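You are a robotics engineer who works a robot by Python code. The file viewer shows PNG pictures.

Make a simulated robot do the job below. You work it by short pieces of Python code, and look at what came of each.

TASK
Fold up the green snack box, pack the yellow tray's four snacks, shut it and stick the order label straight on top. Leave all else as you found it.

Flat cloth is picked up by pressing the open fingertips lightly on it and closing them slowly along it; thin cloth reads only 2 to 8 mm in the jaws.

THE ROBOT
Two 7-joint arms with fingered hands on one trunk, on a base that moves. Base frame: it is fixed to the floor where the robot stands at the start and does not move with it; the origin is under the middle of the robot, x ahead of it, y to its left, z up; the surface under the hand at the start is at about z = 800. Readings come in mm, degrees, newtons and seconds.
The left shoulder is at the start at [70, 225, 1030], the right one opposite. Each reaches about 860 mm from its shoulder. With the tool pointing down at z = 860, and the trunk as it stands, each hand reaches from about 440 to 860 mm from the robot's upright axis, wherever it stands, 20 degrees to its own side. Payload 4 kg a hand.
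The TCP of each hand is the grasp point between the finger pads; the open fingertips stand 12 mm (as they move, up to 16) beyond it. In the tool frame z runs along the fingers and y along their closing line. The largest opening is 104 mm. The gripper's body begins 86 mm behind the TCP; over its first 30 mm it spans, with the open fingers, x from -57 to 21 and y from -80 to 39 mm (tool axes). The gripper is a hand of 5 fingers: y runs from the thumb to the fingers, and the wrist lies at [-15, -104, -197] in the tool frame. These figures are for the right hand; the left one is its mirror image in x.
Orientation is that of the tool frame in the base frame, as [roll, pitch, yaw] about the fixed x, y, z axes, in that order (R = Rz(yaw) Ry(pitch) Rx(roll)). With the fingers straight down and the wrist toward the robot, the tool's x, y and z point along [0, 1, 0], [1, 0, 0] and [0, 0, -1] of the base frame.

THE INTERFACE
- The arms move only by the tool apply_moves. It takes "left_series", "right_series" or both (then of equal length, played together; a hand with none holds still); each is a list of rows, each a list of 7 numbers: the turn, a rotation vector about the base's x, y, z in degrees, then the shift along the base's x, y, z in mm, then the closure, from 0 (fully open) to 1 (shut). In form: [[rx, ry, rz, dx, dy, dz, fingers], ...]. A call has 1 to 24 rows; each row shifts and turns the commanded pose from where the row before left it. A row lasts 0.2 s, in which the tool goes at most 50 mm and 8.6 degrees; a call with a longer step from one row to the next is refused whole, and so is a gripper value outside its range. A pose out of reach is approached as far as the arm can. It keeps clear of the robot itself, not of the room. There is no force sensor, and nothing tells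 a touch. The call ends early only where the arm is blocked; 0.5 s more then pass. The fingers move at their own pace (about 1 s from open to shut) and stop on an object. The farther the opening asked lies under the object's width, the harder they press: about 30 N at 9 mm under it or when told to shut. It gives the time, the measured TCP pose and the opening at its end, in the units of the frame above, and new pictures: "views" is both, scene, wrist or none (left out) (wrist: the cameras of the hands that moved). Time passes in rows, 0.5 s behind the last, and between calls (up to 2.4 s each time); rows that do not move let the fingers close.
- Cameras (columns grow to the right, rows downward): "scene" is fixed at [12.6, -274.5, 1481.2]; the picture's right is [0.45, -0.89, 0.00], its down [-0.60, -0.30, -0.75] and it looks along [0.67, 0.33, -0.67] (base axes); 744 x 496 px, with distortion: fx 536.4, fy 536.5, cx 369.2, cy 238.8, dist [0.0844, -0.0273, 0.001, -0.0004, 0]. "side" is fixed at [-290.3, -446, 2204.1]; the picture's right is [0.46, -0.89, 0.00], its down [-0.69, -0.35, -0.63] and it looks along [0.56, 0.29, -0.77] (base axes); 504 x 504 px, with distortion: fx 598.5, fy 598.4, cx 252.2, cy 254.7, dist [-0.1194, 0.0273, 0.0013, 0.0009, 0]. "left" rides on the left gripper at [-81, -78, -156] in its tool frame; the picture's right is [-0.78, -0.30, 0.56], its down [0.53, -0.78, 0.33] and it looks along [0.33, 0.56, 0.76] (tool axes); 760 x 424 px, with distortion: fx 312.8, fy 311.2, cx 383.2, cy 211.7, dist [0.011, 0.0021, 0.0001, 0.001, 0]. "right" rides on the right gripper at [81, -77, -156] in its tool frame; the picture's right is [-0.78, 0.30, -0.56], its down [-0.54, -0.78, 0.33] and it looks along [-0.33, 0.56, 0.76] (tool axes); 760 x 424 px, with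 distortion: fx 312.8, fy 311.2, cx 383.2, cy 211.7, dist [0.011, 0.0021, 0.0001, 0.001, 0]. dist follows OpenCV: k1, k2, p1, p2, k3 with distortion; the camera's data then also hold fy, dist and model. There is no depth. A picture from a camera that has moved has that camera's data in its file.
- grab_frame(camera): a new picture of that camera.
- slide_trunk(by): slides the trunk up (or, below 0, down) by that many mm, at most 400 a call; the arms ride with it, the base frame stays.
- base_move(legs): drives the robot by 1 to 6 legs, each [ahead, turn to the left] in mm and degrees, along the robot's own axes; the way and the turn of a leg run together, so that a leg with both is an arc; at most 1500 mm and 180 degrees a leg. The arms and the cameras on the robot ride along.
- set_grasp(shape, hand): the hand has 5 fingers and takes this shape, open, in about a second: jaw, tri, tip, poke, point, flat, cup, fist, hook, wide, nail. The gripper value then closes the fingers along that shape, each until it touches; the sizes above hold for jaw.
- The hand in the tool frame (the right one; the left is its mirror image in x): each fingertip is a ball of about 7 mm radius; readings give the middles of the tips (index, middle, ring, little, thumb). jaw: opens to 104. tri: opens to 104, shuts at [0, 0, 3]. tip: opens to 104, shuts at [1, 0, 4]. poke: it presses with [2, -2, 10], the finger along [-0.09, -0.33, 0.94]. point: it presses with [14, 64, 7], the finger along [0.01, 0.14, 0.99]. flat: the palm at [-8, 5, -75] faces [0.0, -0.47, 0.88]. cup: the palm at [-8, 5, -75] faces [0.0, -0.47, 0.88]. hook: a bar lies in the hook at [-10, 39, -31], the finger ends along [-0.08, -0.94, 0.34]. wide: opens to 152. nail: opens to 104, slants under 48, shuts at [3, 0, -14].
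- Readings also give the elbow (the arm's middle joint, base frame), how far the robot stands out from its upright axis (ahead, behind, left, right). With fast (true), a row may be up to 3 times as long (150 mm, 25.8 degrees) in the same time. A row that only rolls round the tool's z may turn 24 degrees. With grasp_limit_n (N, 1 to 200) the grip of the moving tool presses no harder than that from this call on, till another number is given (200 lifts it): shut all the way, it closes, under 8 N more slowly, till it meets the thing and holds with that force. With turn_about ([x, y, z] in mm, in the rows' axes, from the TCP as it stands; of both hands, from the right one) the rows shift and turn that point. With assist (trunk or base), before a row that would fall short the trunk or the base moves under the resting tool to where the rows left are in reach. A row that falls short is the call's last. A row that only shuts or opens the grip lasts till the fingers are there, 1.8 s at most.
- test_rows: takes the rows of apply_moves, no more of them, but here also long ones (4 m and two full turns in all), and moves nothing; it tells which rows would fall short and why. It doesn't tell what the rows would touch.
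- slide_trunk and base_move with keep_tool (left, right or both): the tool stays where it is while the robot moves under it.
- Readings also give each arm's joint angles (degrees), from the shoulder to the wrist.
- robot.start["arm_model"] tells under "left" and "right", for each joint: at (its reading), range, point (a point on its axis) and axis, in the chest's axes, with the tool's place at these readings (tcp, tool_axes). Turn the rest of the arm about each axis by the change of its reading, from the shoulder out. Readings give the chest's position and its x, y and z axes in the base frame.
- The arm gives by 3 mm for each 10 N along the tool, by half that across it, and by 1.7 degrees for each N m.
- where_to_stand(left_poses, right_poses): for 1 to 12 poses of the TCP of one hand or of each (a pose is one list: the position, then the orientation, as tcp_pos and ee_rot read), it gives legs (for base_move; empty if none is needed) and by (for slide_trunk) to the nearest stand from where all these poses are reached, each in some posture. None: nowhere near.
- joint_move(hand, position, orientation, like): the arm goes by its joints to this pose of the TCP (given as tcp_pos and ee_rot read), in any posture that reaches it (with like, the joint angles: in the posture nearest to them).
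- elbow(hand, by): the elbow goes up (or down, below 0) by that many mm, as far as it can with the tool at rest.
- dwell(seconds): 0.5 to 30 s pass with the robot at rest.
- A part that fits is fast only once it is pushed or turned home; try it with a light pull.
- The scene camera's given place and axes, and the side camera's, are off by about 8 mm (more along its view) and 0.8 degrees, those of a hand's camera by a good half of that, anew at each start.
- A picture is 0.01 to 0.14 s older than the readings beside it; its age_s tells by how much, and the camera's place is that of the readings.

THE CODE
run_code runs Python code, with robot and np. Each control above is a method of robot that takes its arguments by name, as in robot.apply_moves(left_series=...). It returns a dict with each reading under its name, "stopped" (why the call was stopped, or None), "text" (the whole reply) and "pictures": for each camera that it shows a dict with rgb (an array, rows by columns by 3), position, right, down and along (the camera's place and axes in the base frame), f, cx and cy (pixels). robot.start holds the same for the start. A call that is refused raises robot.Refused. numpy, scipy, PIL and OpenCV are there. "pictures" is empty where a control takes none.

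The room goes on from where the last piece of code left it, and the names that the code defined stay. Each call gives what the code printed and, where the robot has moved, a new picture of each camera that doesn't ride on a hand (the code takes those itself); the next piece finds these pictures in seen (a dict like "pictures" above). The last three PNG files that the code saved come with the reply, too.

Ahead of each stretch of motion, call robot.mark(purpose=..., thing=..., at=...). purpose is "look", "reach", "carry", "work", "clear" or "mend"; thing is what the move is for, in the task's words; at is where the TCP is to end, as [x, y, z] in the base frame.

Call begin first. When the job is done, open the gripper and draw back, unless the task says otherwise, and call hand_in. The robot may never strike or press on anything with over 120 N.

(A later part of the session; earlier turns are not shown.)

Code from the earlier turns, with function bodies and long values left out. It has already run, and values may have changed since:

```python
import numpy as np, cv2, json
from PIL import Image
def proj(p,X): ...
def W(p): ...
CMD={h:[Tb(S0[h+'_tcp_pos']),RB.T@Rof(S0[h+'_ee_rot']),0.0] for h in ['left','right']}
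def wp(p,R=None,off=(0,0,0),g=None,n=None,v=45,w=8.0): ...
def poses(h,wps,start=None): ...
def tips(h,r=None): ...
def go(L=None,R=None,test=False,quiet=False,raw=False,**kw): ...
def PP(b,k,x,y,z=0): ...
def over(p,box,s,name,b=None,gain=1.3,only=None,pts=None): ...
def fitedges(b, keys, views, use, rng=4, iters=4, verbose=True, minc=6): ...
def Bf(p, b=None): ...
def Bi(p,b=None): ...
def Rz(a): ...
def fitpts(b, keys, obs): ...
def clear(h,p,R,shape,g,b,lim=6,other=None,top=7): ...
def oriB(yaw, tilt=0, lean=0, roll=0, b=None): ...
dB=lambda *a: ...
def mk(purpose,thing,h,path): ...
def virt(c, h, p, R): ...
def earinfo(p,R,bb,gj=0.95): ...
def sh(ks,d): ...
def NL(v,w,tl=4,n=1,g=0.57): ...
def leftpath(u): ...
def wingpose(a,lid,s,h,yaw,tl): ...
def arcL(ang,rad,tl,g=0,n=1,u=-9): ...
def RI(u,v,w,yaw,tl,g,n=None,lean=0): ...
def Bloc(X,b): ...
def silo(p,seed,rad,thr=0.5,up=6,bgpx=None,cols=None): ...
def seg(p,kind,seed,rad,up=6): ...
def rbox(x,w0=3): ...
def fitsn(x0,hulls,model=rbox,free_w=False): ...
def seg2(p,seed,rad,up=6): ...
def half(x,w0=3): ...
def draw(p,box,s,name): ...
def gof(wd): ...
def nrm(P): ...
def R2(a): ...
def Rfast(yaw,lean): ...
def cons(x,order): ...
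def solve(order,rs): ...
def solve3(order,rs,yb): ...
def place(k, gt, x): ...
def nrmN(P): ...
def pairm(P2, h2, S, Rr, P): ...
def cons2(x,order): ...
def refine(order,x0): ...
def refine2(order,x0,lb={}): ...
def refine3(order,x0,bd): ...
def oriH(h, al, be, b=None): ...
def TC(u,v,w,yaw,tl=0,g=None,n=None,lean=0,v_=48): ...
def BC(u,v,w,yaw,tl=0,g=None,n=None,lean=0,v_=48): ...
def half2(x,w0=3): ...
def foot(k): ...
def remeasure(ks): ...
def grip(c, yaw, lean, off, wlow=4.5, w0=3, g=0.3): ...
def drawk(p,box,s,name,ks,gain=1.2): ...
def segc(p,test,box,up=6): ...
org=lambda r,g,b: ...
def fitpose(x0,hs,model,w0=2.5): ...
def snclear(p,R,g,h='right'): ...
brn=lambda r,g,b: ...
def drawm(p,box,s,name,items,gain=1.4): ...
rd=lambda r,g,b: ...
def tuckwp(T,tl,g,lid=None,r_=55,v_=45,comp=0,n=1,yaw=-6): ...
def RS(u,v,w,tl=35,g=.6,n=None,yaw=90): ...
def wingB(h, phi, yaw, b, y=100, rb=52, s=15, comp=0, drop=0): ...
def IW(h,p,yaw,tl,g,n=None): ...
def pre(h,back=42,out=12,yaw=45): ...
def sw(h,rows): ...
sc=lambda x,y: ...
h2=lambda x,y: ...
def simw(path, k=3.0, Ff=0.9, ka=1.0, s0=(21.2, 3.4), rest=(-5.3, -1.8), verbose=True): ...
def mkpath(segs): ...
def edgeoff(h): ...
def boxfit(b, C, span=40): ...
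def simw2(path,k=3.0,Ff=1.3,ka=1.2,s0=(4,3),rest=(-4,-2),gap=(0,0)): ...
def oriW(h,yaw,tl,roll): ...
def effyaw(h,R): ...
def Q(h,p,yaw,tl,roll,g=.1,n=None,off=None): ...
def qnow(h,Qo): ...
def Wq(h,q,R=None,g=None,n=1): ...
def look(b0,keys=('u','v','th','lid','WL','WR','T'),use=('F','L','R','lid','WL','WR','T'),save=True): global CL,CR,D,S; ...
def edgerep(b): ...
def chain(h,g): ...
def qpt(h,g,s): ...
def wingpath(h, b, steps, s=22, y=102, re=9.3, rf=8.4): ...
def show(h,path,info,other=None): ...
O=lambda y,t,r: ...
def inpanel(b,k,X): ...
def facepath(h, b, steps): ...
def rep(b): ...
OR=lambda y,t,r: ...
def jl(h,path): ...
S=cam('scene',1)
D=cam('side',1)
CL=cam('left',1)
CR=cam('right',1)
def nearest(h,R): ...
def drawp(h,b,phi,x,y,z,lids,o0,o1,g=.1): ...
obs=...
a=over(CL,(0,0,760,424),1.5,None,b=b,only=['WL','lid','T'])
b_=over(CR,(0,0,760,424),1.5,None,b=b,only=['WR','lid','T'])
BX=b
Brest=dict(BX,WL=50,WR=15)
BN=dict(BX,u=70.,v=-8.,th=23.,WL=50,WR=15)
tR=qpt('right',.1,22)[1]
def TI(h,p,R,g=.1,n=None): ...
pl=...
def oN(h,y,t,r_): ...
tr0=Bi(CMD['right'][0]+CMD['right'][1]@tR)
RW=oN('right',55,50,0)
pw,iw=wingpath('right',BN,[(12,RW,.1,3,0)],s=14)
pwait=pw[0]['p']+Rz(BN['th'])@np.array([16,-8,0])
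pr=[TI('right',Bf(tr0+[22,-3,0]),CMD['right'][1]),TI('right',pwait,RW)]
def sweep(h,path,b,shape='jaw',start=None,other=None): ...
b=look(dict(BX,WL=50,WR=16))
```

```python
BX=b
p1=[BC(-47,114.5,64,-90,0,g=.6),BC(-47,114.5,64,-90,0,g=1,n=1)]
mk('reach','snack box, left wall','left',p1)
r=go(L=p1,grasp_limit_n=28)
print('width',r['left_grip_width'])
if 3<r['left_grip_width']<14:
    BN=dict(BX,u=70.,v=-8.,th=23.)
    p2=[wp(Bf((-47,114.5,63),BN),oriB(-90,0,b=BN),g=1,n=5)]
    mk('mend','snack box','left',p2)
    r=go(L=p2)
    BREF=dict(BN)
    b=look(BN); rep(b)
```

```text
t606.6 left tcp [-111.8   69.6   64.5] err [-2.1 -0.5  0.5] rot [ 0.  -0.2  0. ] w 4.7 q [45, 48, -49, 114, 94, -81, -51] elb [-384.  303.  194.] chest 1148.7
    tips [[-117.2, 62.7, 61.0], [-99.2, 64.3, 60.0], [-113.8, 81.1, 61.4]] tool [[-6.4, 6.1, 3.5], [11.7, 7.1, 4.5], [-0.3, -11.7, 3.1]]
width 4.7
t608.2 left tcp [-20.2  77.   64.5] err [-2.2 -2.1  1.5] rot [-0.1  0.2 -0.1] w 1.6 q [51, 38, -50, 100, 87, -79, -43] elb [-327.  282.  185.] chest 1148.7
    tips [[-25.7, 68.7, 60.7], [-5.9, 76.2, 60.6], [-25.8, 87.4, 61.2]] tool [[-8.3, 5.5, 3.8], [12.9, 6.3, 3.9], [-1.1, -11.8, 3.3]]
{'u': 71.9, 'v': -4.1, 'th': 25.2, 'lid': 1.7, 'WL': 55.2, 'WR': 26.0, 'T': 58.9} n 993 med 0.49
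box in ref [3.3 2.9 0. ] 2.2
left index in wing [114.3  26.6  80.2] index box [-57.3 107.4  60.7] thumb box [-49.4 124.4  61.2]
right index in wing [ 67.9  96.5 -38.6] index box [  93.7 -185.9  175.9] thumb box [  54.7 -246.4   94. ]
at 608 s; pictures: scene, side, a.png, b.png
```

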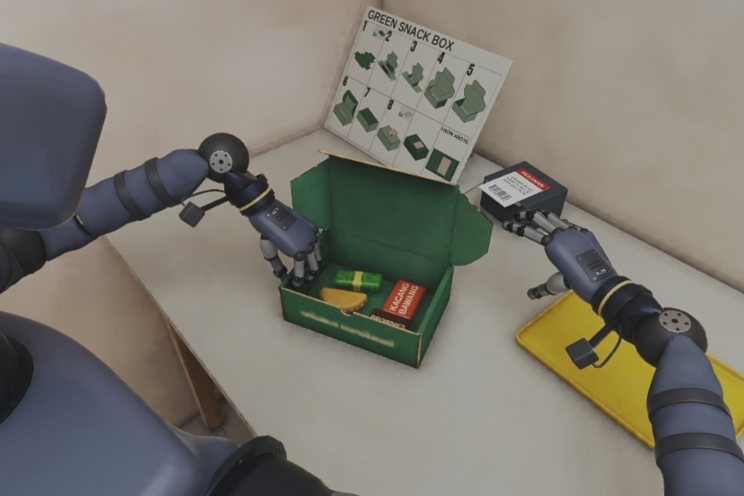

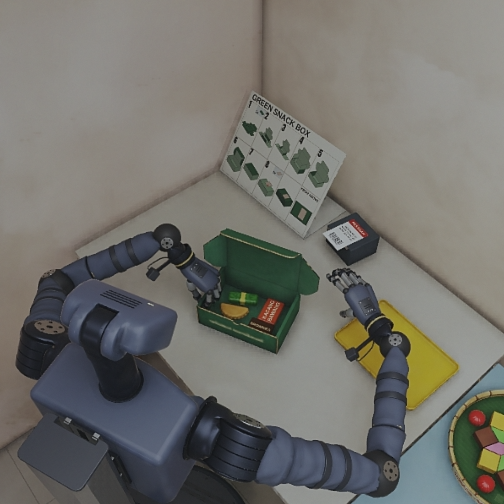

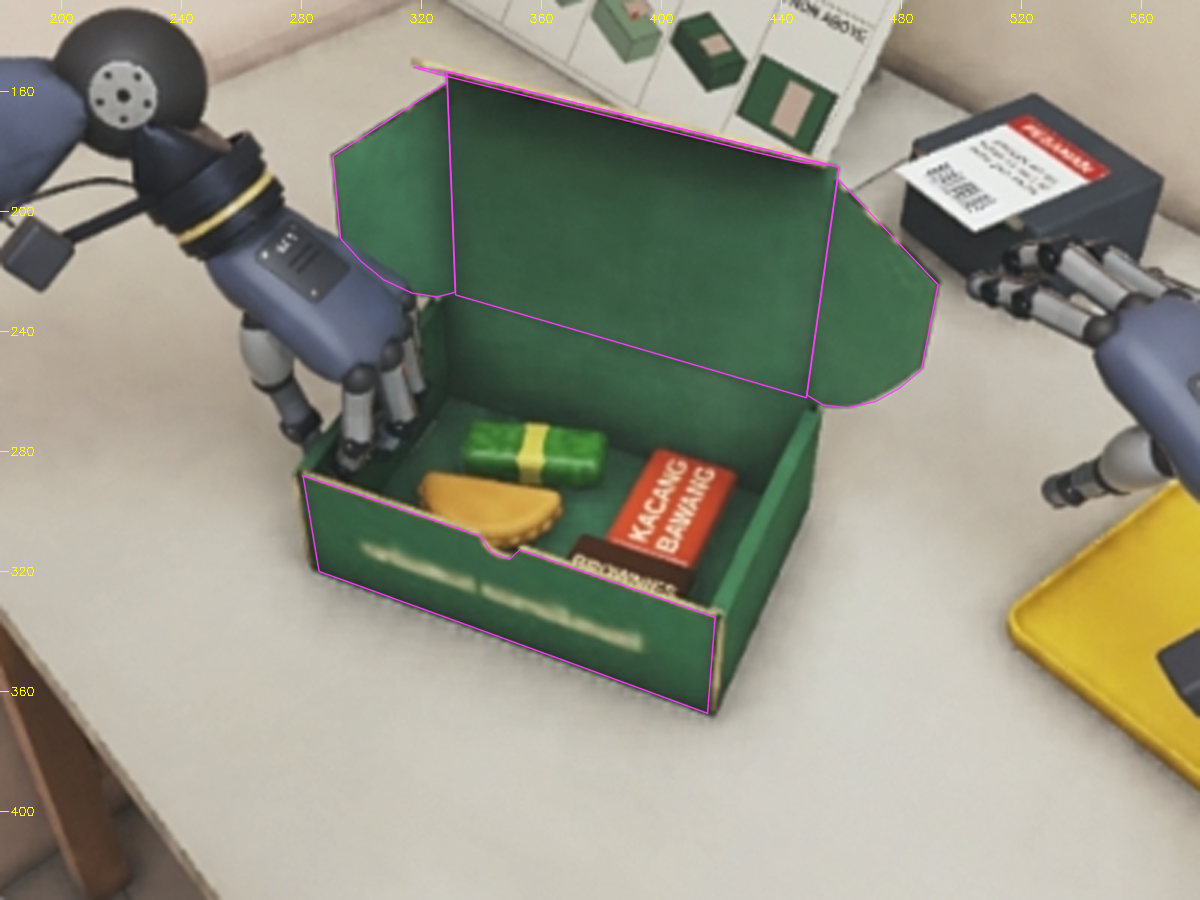

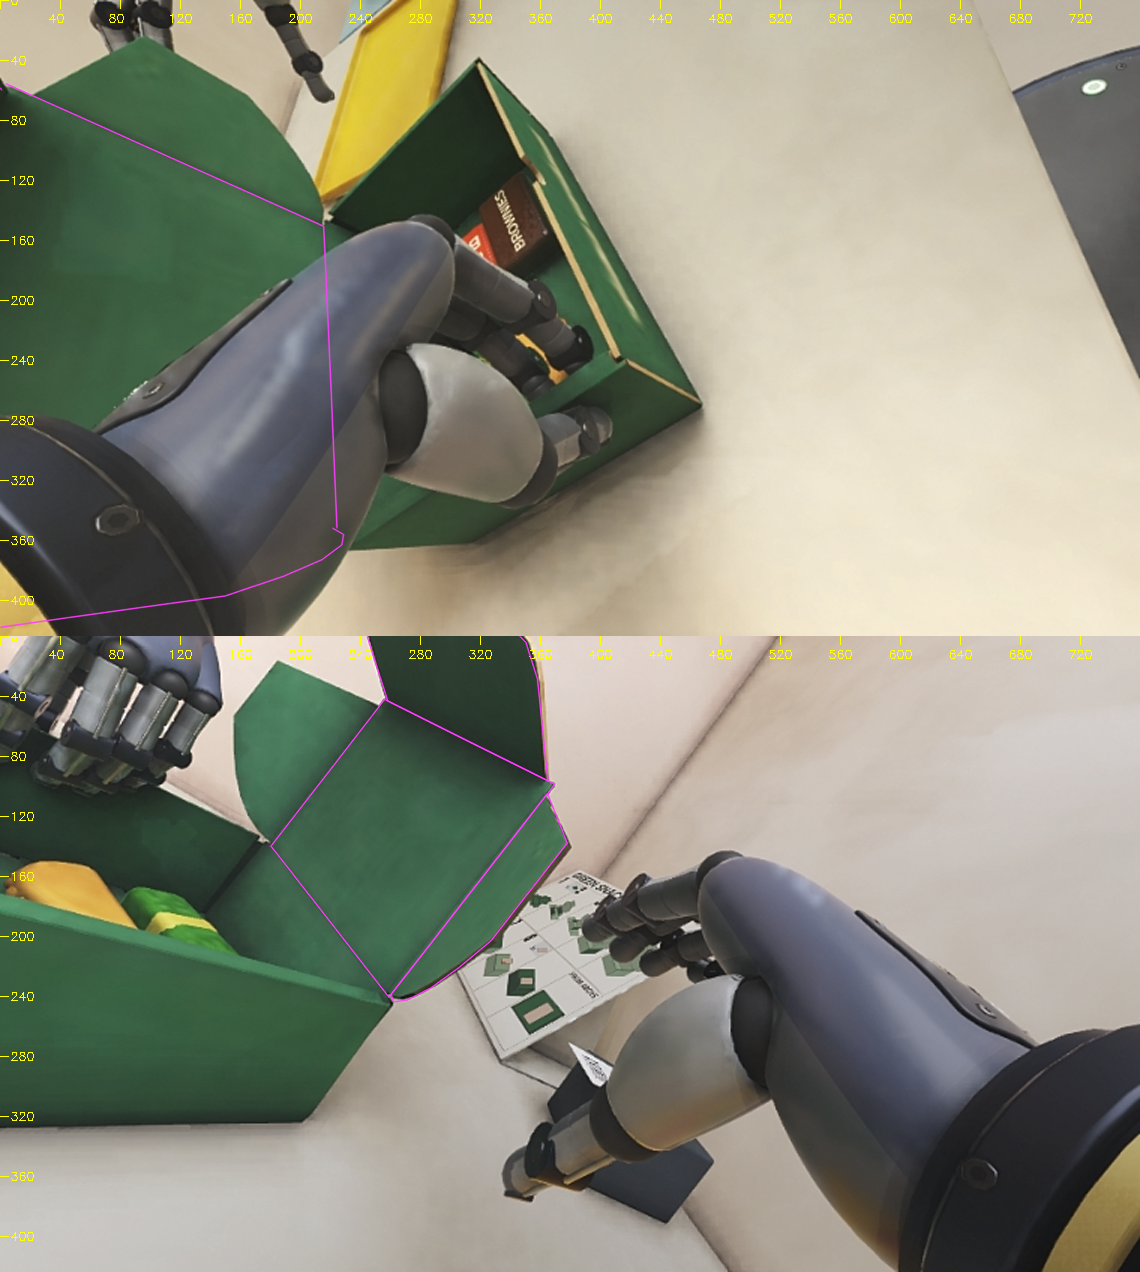

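```python
BX=b
Re=OR(36,62,10)
st=[(26,Re,.1,3,-6),(28,Re,.1,3,2),(38,Re,.1,3,3),(48,Re,.1,3,3),(58,OR(37,62,9),.1,3,3)]
pr,ir=wingpath('right',BX,st,s=14); print([inpanel(i[0],'WR',k['p']).round(1) for k,i in zip(pr,ir)],[round(i[1]) for i in ir])
pr[0]['p']=pr[0]['p']+dB(3,0,0)
st=[(69,1.7,OR(41,60,6),.1,53,96.5,-6),(80,1.7,OR(45,58,3),.1,51.3,96.5,-6),(91,1.7,OR(49,56,0),.1,49.5,96.5,-6),(103,1.7,OR(52,54,0),.1,47.8,96.5,-6)]
p2,i2=facepath('right',BX,st)
show('right',pr+p2,ir+i2); jl('right',pr+p2); sweep('right',pr[:1],BX)
go(R=pr+p2,test=True);
```

```text
[array([ 69.5,  97. , -18. ]), array([ 61.8,  97. , -14.3]), array([ 58.7,  97. , -12.4]), array([ 56.7,  97. , -10.5]), array([54.7, 97. , -8. ])] [39, 37, 27, 17, 6]
26 beta 39 tip [  78. -178.  177.] thumb [  48. -226.   85.] 
28 beta 37 tip [  72. -169.  178.] thumb [  43. -217.   85.] index/WR:-1 indextip/WR:-1
38 beta 27 tip [  62. -162.  178.] thumb [  33. -209.   85.] index/WR:-2 indextip/WR:-2
48 beta 17 tip [  54. -154.  179.] thumb [  24. -201.   86.] index/WR:-2 indextip/WR:-2
58 beta 6 tip [  47. -144.  179.] thumb [  17. -191.   86.] index/WR:-2 indextip/WR:-2
69 beta 0 tip [  41. -133.  179.] thumb [  10. -180.   87.] indextip/WR:-2 index/WR:0
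80 beta 0 tip [  39. -123.  179.] thumb [   6. -171.   88.] indextip/WR:-2 index/WR:4
91 beta 0 tip [  39. -113.  179.] thumb [   3. -163.   90.] indextip/WR:-2
103 beta 0 tip [  41. -103.  179.] thumb [   6. -158.   92.] indextip/WR:-2 middletip/WR:4
right [ 26  50 -28  91 139 -31 -87] 0.0 0.0
right [ 18  47 -22  96 139 -24 -94] 0.1 0.0
right [  12   41  -17  100  138  -19 -102] 0.1 0.0
right [  11   41  -17  101  137  -17 -102] 0.0 0.0
right [  10   42  -17  104  137  -15 -101] 0.0 0.0
right [   9   42  -18  106  136  -13 -101] 0.0 0.0
right [   8   42  -19  107  137  -13 -101] 0.1 0.0
right [ 12  46 -23 107 139 -15 -96] 0.0 0.0
right [ 16  48 -27 106 140 -17 -92] 0.0 0.0
right [ 21  50 -32 104 141 -20 -87] 0.0 0.0
right [ 26  51 -37 102 140 -22 -84] 0.0 0.0
right 0 [  70. -215.  136.] 0.1 
right 1 [  66. -210.  134.] 0.1 
right 2 [  62. -206.  133.] 0.1 index/WR:7 indextip/WR:7
11 rows; every row is in reach
right fingertips at the last pose, as now bent (base frame): [[584.0, -107.0, 980.0], [598.0, -117.0, 980.0], [610.0, -129.0, 981.0], [612.0, -150.0, 990.0], [551.0, -163.0, 892.0]]
at 608 s; pictures: scene, side
```

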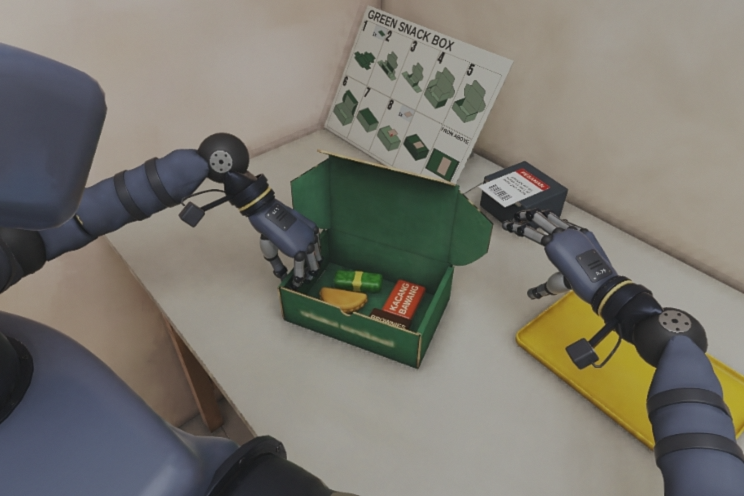

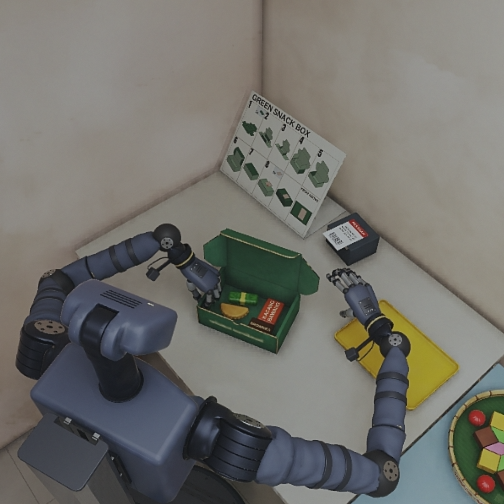

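```python
st=[(26,Re,.1,3,-6),(28,Re,.1,3,2),(38,Re,.1,3,3),(48,Re,.1,3,3),(58,OR(37,62,9),.1,3,3)]
pr,ir=wingpath('right',BX,st,s=16); pr[0]['p']=pr[0]['p']+dB(3,0,0)
p2,i2=facepath('right',BX,[(69,1.7,OR(41,60,6),.1,51,96.5,-6),(80,1.7,OR(45,58,3),.1,49.3,96.5,-6)])
mk('work','right lid wing of the snack box','right',pr+p2)
r=go(R=pr+p2)
BREF=dict(BX)
b=look(dict(BX,WR=76)); rep(b)
```

```text
t610.5 right tcp [ 158.9 -131.   136.2] err [ 0.4 -1.7  1.1] rot [0.1 0.3 0.1] w 94.6 q [16, 48, -26, 105, 138, -18, -90] elb [-106. -582.  133.] chest 1151.2
    tips [[162.8, -98.9, 179.0], [178.0, -104.9, 180.3], [151.3, -157.5, 88.4]] tool [[5.3, 53.3, 3.9], [-11.1, 53.5, 3.2], [0.4, -55.1, 2.1]]
{'u': 74.5, 'v': 0.0, 'th': 27.4, 'lid': 3.1, 'WL': 55.9, 'WR': 227.5, 'T': 59.7} n 979 med 0.49
box in ref [4.1 2.6 0. ] 2.2
left index in wing [114.2  22.5  80.7] index box [-56.9 105.1  61.4] thumb box [-48.9 123.9  61.2]
right index in wing [-53.4  97.7 -21.2] index box [  32.8 -128.5  179. ] thumb box [  -4.4 -175.2   88.4]
at 611 s; pictures: scene, side, a.png, b.png
```

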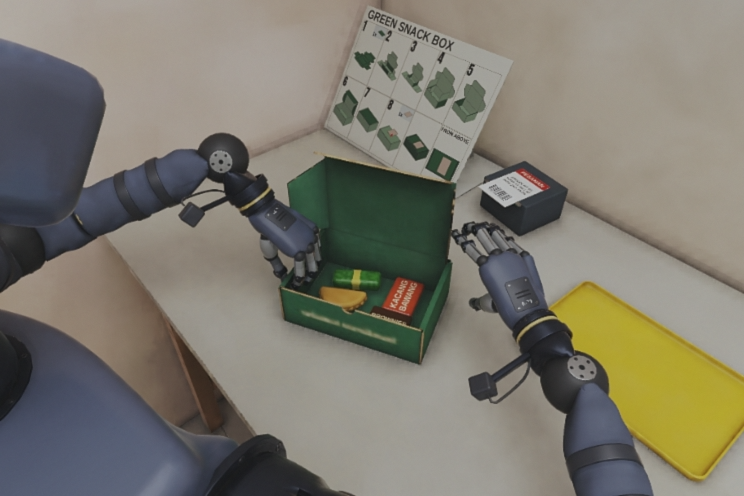

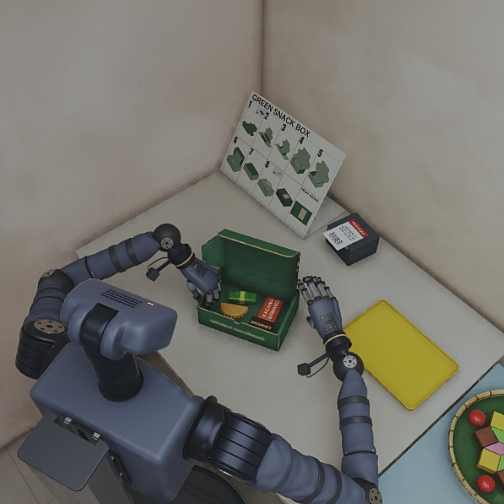

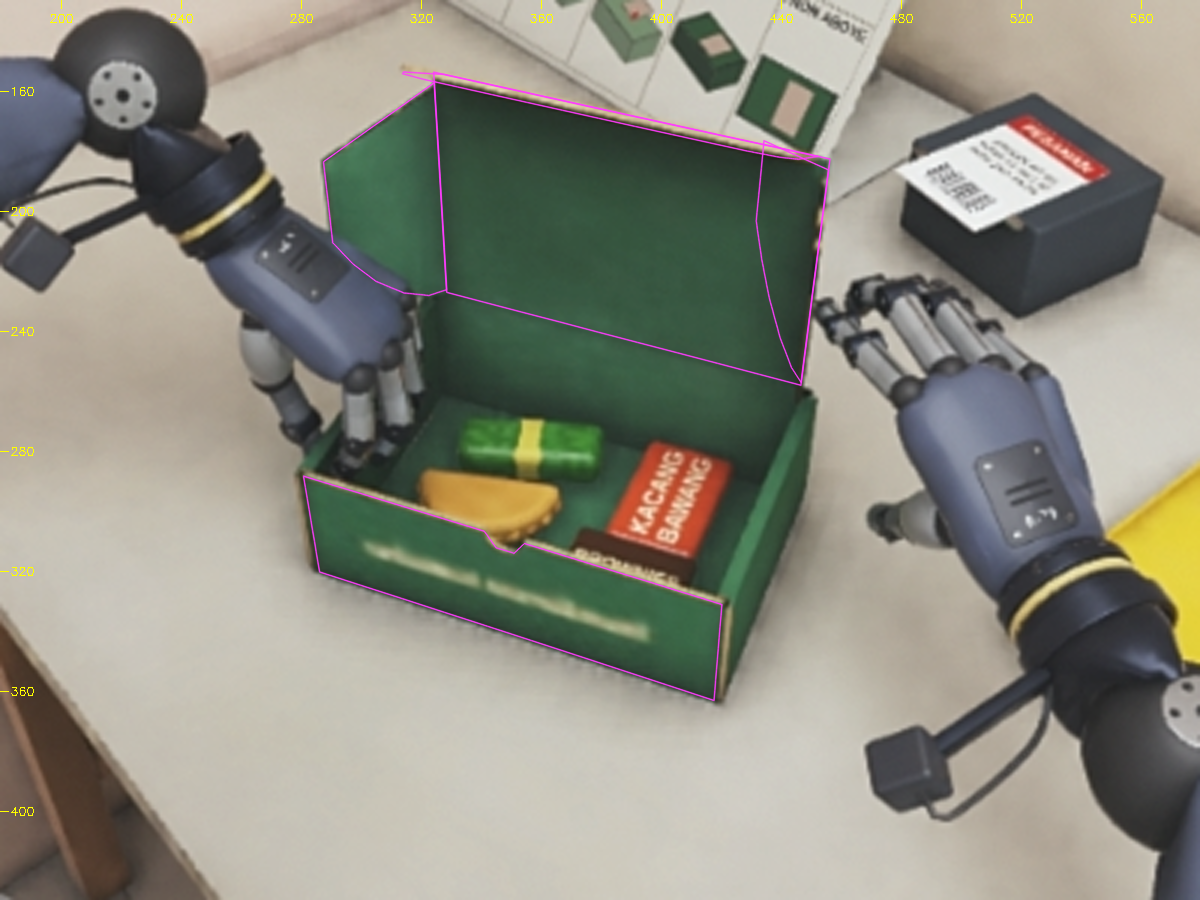

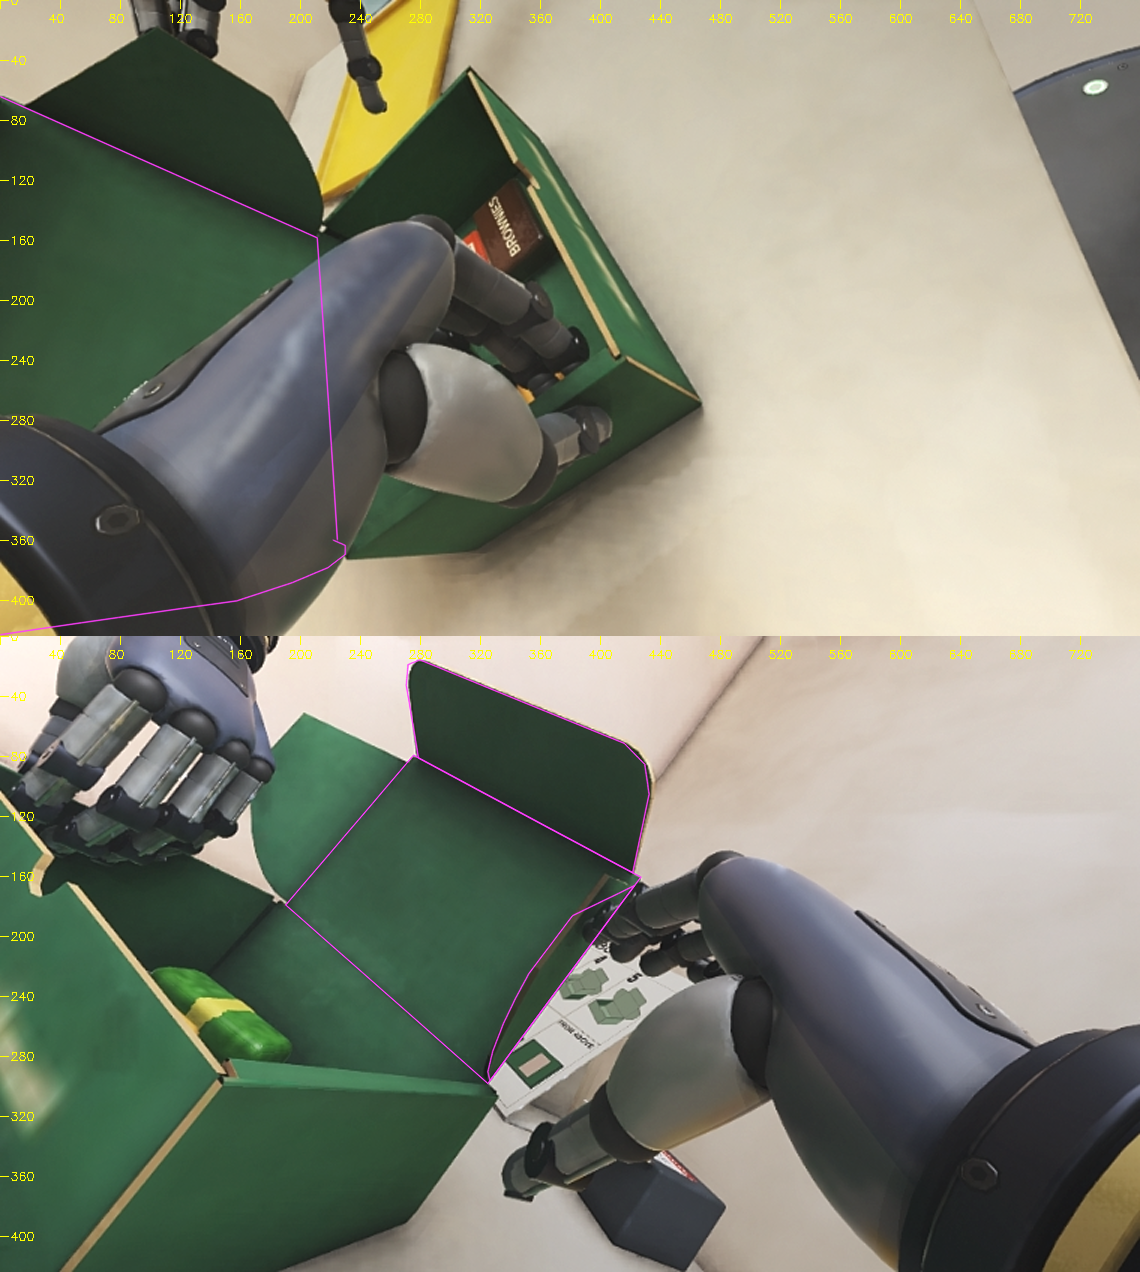

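```python
b['WR']=77.
b=fitedges(b,['WR'],[CL,CR],['WR'],rng=4); BX=b
tr_=CMD['right'][0]+CMD['right'][1]@tR; xr=inpanel(BX,'WR',tr_); print(xr.round(1),inpanel(BX,'WR',tips('right')[0]).round(1),nearest('right',CMD['right'][1]))
p2,i2=facepath('right',BX,[(86,2.5,OR(46,56.5,1),.1,xr[0]-1.5,xr[1],xr[2]),(95,2,OR(49,55,0),.1,xr[0]-3.3,xr[1],xr[2]),(104,1.7,OR(51,54,0),.1,xr[0]-5,xr[1],xr[2])])
show('right',p2,i2)
mk('work','right lid wing of the snack box','right',p2)
r=go(R=p2)
BREF=dict(BX)
b=look(dict(BX,WR=101)); rep(b)
```

```text
{'WR': 76.8} n 68 med 0.51
[57.  97.3 -5.6] [56.9 97.7 -7.7] [42.8 58.   3. ]
86 beta 0 tip [  32. -117.  179.] thumb [  -4. -166.   90.] indextip/WR:-3 index/WR:6
95 beta 0 tip [  34. -109.  180.] thumb [  -2. -160.   92.] indextip/WR:-3
104 beta 0 tip [  37. -101.  180.] thumb [   1. -155.   93.] indextip/WR:-3 middletip/WR:4
t611.7 right tcp [ 153.4 -109.1  137.1] err [ 0.5 -2.1 -0.9] rot [ 0.3  0.  -0.1] w 91.5 q [27, 50, -37, 101, 140, -24, -84] elb [ -69. -571.  160.] chest 1150.8
    tips [[153.9, -75.4, 180.3], [171.2, -78.3, 178.7], [146.8, -138.9, 91.1]] tool [[6.4, 54.4, 1.7], [-11.1, 53.5, 3.2], [0.4, -55.1, 2.1]]
{'u': 75.8, 'v': 1.5, 'th': 28.5, 'lid': 1.0, 'WL': 55.5, 'WR': 102.6, 'T': 60.3} n 1051 med 0.5
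box in ref [1.8 0.7 0. ] 1.1
left index in wing [112.8  27.6  80.5] index box [-56.6 105.6  61.4] thumb box [-48.2 124.2  61.2]
right index in wing [57.5 96.9 -9.6] index box [  31.9 -104.8  180.3] thumb box [  -4.7 -157.2   91.1]
at 612 s; pictures: scene, side, a.png, b.png
```

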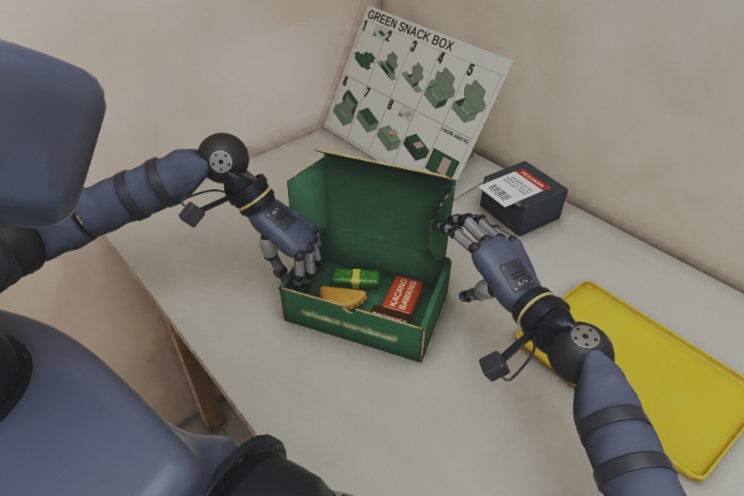

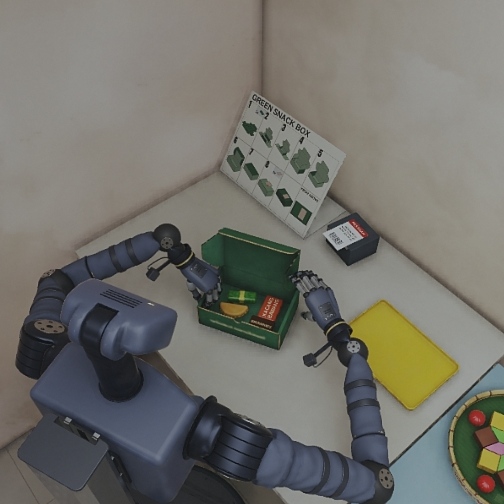

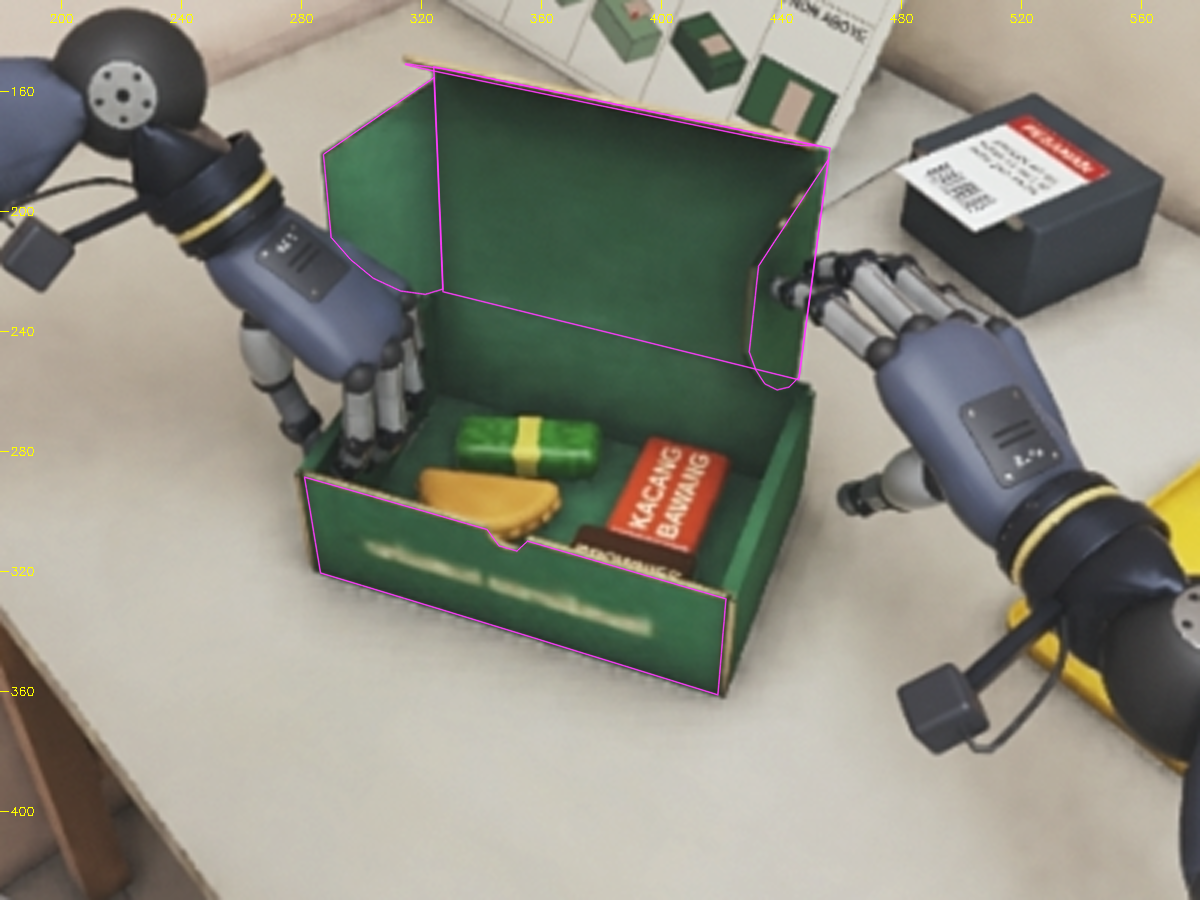

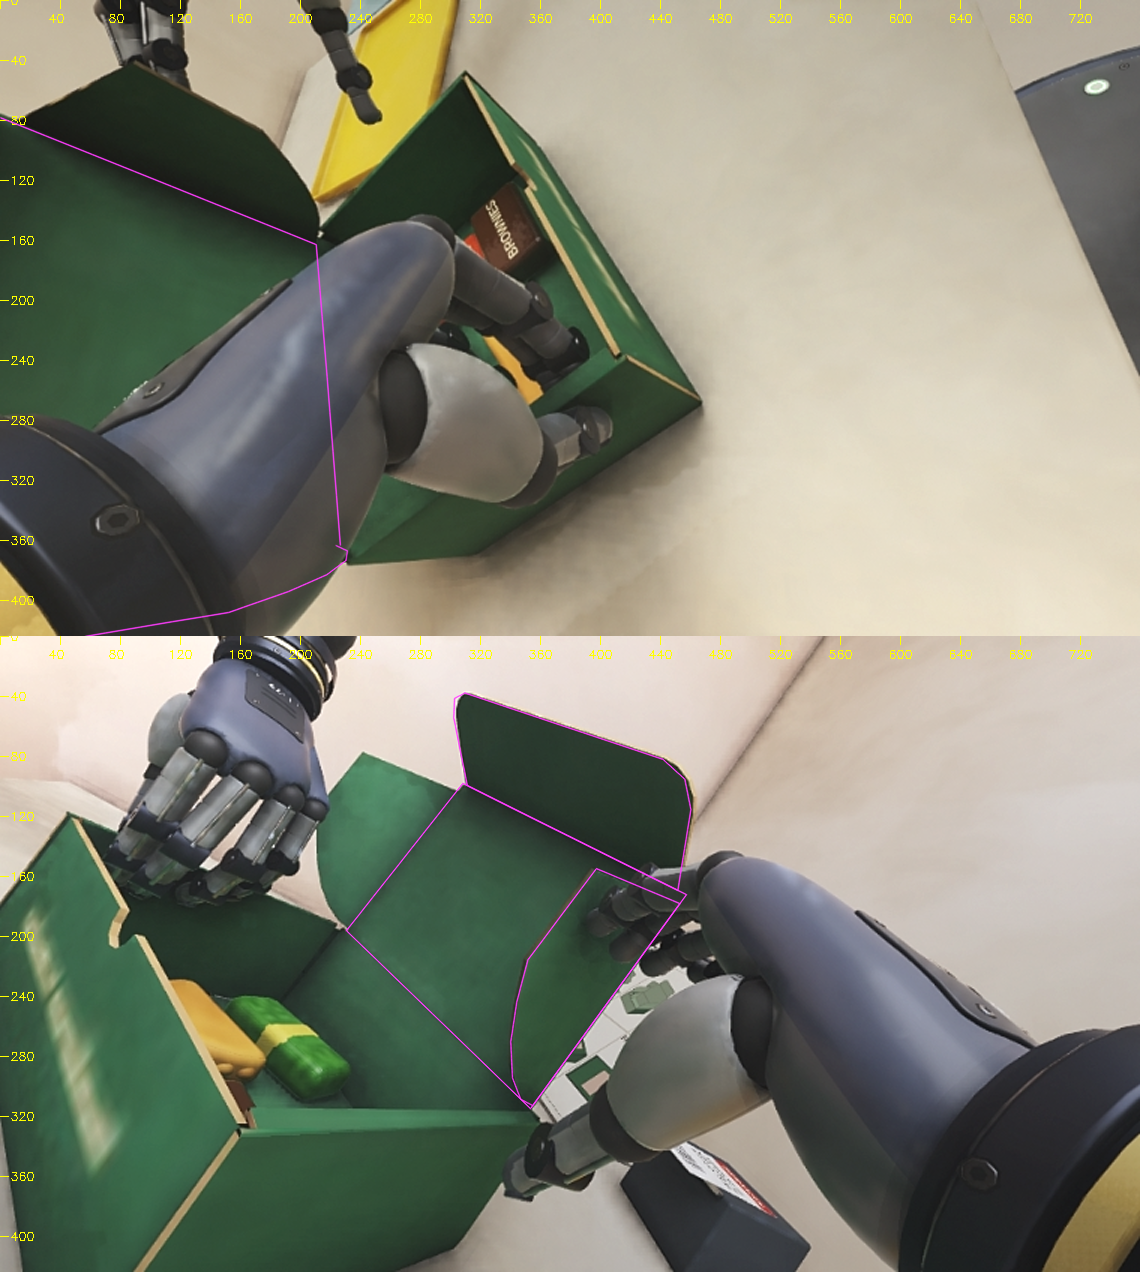

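```python
BX=b
Bm=dict(BX,u=73.5,v=-1.8,th=26.6,lid=1.7,WL=55.5,WR=58)
def oM(h,y,t,r_,b): return Rz(b['th']-BX['th'])@oriW(h,y,t,r_)
G=.25
p1,i1=facepath('right',BX,[(90,1.2,OR(49,53,0),.1,57,96.5,-7)])
p2,i2=facepath('right',Bm,[(76,1.5,oM('right',53,50,0,Bm),.1,57,96,-7),(62,1.7,oM('right',56,47,0,Bm),.1,56,96,-9),(58,1.7,oM('right',59,43,0,Bm),G,49,96,-19)])
pr=p1+p2
pc,Rc,_=CMD['left']
pl=[wp(pc,Rc,g=1,n=3),wp(pc,Rc,g=.6,n=2),wp(pc+[0,0,44],Rc,g=.55,n=1),TI('left',Bf((-32,128,140),Bm),oM('left',82,16,0,Bm),g=.45),TI('left',Bf((2,170,168),Bm),oM('left',76,31,0,Bm),g=.35)]
p3,i3=facepath('left',Bm,[(55.5,1.7,oM('left',72,40,0,Bm),G,52,96,-21)]); pl+=p3
sweep('left',pl,Bm); show('right',pr,i1+i2); jl('left',pl[3:]); jl('right',pr)
go(L=pl,R=pr,test=True);
```

```text
left 0 [-46. 113.  63.] 1.0 thumbtip/L:-5 indextip/Li:-3 thumbtip/FL:-2 middletip/Li:-2 indextip/FL:0 ringtip/Li:0 middletip/FL:1
left 1 [-46. 113.  63.] 1.0 thumbtip/L:-5 indextip/Li:-3 thumbtip/FL:-2 middletip/Li:-2 indextip/FL:0 ringtip/Li:0 middletip/FL:1
left 2 [-46. 113.  63.] 1.0 thumbtip/L:-5 indextip/Li:-3 thumbtip/FL:-2 middletip/Li:-2 indextip/FL:0 ringtip/Li:0 middletip/FL:1
left 3 [-46. 113.  63.] 0.8 thumbtip/L:5 indextip/Li:7 thumbtip/FL:8 middletip/Li:8 indextip/FL:10 ringtip/Li:10 middletip/FL:11
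left 4 [-46. 113.  63.] 0.6 
left 5 [-46. 113. 107.] 0.55 
left 6 [-41. 131. 116.] 0.52 
left 7 [-36. 147. 125.] 0.48 palm/WL:11
left 8 [-31. 164. 134.] 0.45 little/WL:6 littletip/WL:8
left 9 [-16. 186. 142.] 0.4 ring/WL:7 ringtip/WL:7 littletip/WL:11
left 10 [ -1. 207. 150.] 0.35 
left 11 [ 25. 200. 150.] 0.3 indextip/WL:7
left 12 [ 52. 192. 150.] 0.25 
90 beta 0 tip [  33. -115.  180.] thumb [  -6. -169.   94.] indextip/WR:-1
76 beta 0 tip [  35. -129.  179.] thumb [  -2. -188.   96.] indextip/WR:-1 index/WR:6
62 beta 0 tip [  44. -142.  178.] thumb [   7. -207.  100.] indextip/WR:1 index/WR:5
58 beta 0 tip [  57. -150.  177.] thumb [  27. -212.  115.] 
left [ 49  42 -46 101  91 -76 -44] 0.0 0.0
left [ 46  46 -41 102  96 -73 -44] 0.0 0.0
left [ 44  50 -36 103 101 -70 -44] 0.0 0.0
left [ 39  52 -31 100 108 -66 -51] 0.0 0.0
left [ 34  52 -25  96 115 -64 -58] 0.0 0.0
left [ 35  48 -25  91 116 -62 -61] 0.0 0.0
left [ 36  44 -24  86 117 -61 -64] 0.0 0.0
right [ 28  52 -37 101 140 -23 -82] 0.1 0.0
right [ 30  55 -39 100 140 -27 -80] 0.0 0.0
right [ 35  56 -41  95 139 -34 -78] 0.0 0.0
right [ 44  55 -46  89 136 -40 -73] 0.0 0.0
13 rows; every row is in reach
left fingertips at the last pose, as now bent (base frame): [[577.0, 182.0, 954.0], [589.0, 187.0, 953.0], [607.0, 199.0, 956.0], [619.0, 210.0, 967.0], [578.0, 198.0, 942.0]]
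right fingertips at the last pose, as now bent (base frame): [[610.0, -144.0, 987.0], [626.0, -153.0, 984.0], [640.0, -162.0, 986.0], [646.0, -182.0, 998.0], [579.0, -219.0, 910.0]]
at 612 s; pictures: scene, side
```

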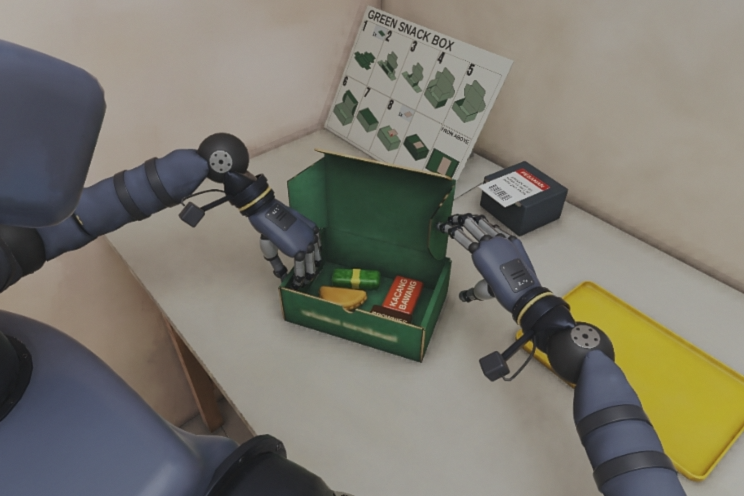

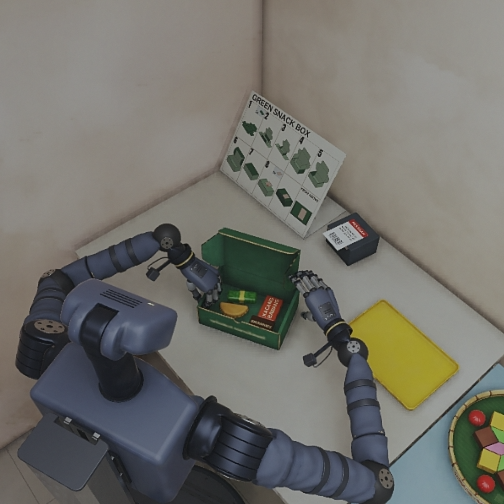

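```python
pl=[wp(pc,Rc,g=1,n=4),wp(pc,Rc,g=.6,n=1),wp(pc+dB(-3,0,44),Rc,g=.55,n=1),TI('left',Bf((-46,132,136),Bm),oM('left',82,15,0,Bm),g=.45),TI('left',Bf((-4,180,166),Bm),oM('left',76,31,0,Bm),g=.35),TI('left',Bf((32,178,175),Bm),oM('left',73,37,0,Bm),g=.3)]+p3
sweep('left',pl,Bm)
mk('reach','left lid wing of the snack box','left',pl)
r=go(L=pl,R=pr)
BREF=dict(Bm)
b=look(Bm); rep(b)
```

```text
left 0 [-46. 113.  63.] 1.0 thumbtip/L:-5 indextip/Li:-3 thumbtip/FL:-2 middletip/Li:-2 indextip/FL:0 ringtip/Li:0 middletip/FL:1
left 1 [-46. 113.  63.] 1.0 thumbtip/L:-5 indextip/Li:-3 thumbtip/FL:-2 middletip/Li:-2 indextip/FL:0 ringtip/Li:0 middletip/FL:1
left 2 [-46. 113.  63.] 1.0 thumbtip/L:-5 indextip/Li:-3 thumbtip/FL:-2 middletip/Li:-2 indextip/FL:0 ringtip/Li:0 middletip/FL:1
left 3 [-46. 113.  63.] 1.0 thumbtip/L:-5 indextip/Li:-3 thumbtip/FL:-2 middletip/Li:-2 indextip/FL:0 ringtip/Li:0 middletip/FL:1
left 4 [-46. 113.  63.] 0.6 
left 5 [-49. 113. 107.] 0.55 
left 6 [-47. 132. 115.] 0.52 
left 7 [-46. 150. 122.] 0.48 
left 8 [-45. 168. 130.] 0.45 
left 9 [-32. 185. 136.] 0.42 
left 10 [-20. 201. 142.] 0.38 
left 11 [ -7. 217. 148.] 0.35 
left 12 [ 27. 215. 152.] 0.3 
left 13 [ 52. 192. 150.] 0.25 
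t616.4 left tcp [ 33.7 194.9 150.6] err [-0.2  1.7  0.4] rot [-0.1 -0.1 -0. ] w 75.1 q [36, 44, -24, 86, 117, -61, -64] elb [-399.  291.  162.] chest 1149.7
    tips [[55.3, 164.0, 177.6], [67.8, 175.7, 176.8], [9.6, 219.0, 118.2]] tool [[-6.3, 45.8, 3.3], [10.8, 45.6, 4.2], [-0.3, -47.0, 2.8]]
t616.4 right tcp [ 196.7 -147.4  148.1] err [ 1.6 -0.8 -0.2] rot [ 0.   0.2 -0. ] w 80.3 q [44, 55, -46, 89, 136, -41, -72] elb [ -31. -576.  214.] chest 1149.7
    tips [[193.5, -110.9, 176.7], [209.8, -112.9, 176.4], [194.5, -178.6, 113.2]] tool [[6.1, 45.9, 3.7], [-10.3, 45.2, 3.4], [-0.3, -46.7, 4.2]]
{'u': 77.7, 'v': 2.6, 'th': 28.9, 'lid': 1.3, 'WL': 55.4, 'WR': 53.3, 'T': 59.2} n 1255 med 0.5
box in ref [5.8 2.1 0. ] 2.3
left index in wing [ 50.6 -96.1 -18.7] index box [ 58.4 152.1 177.6] thumb box [ 44.9 222.4 118.2]
right index in wing [ 62.8  94.5 -12.3] index box [  46.4 -155.4  176.7] thumb box [  14.6 -215.1  113.2]
at 616 s; pictures: scene, side, a.png, b.png
```

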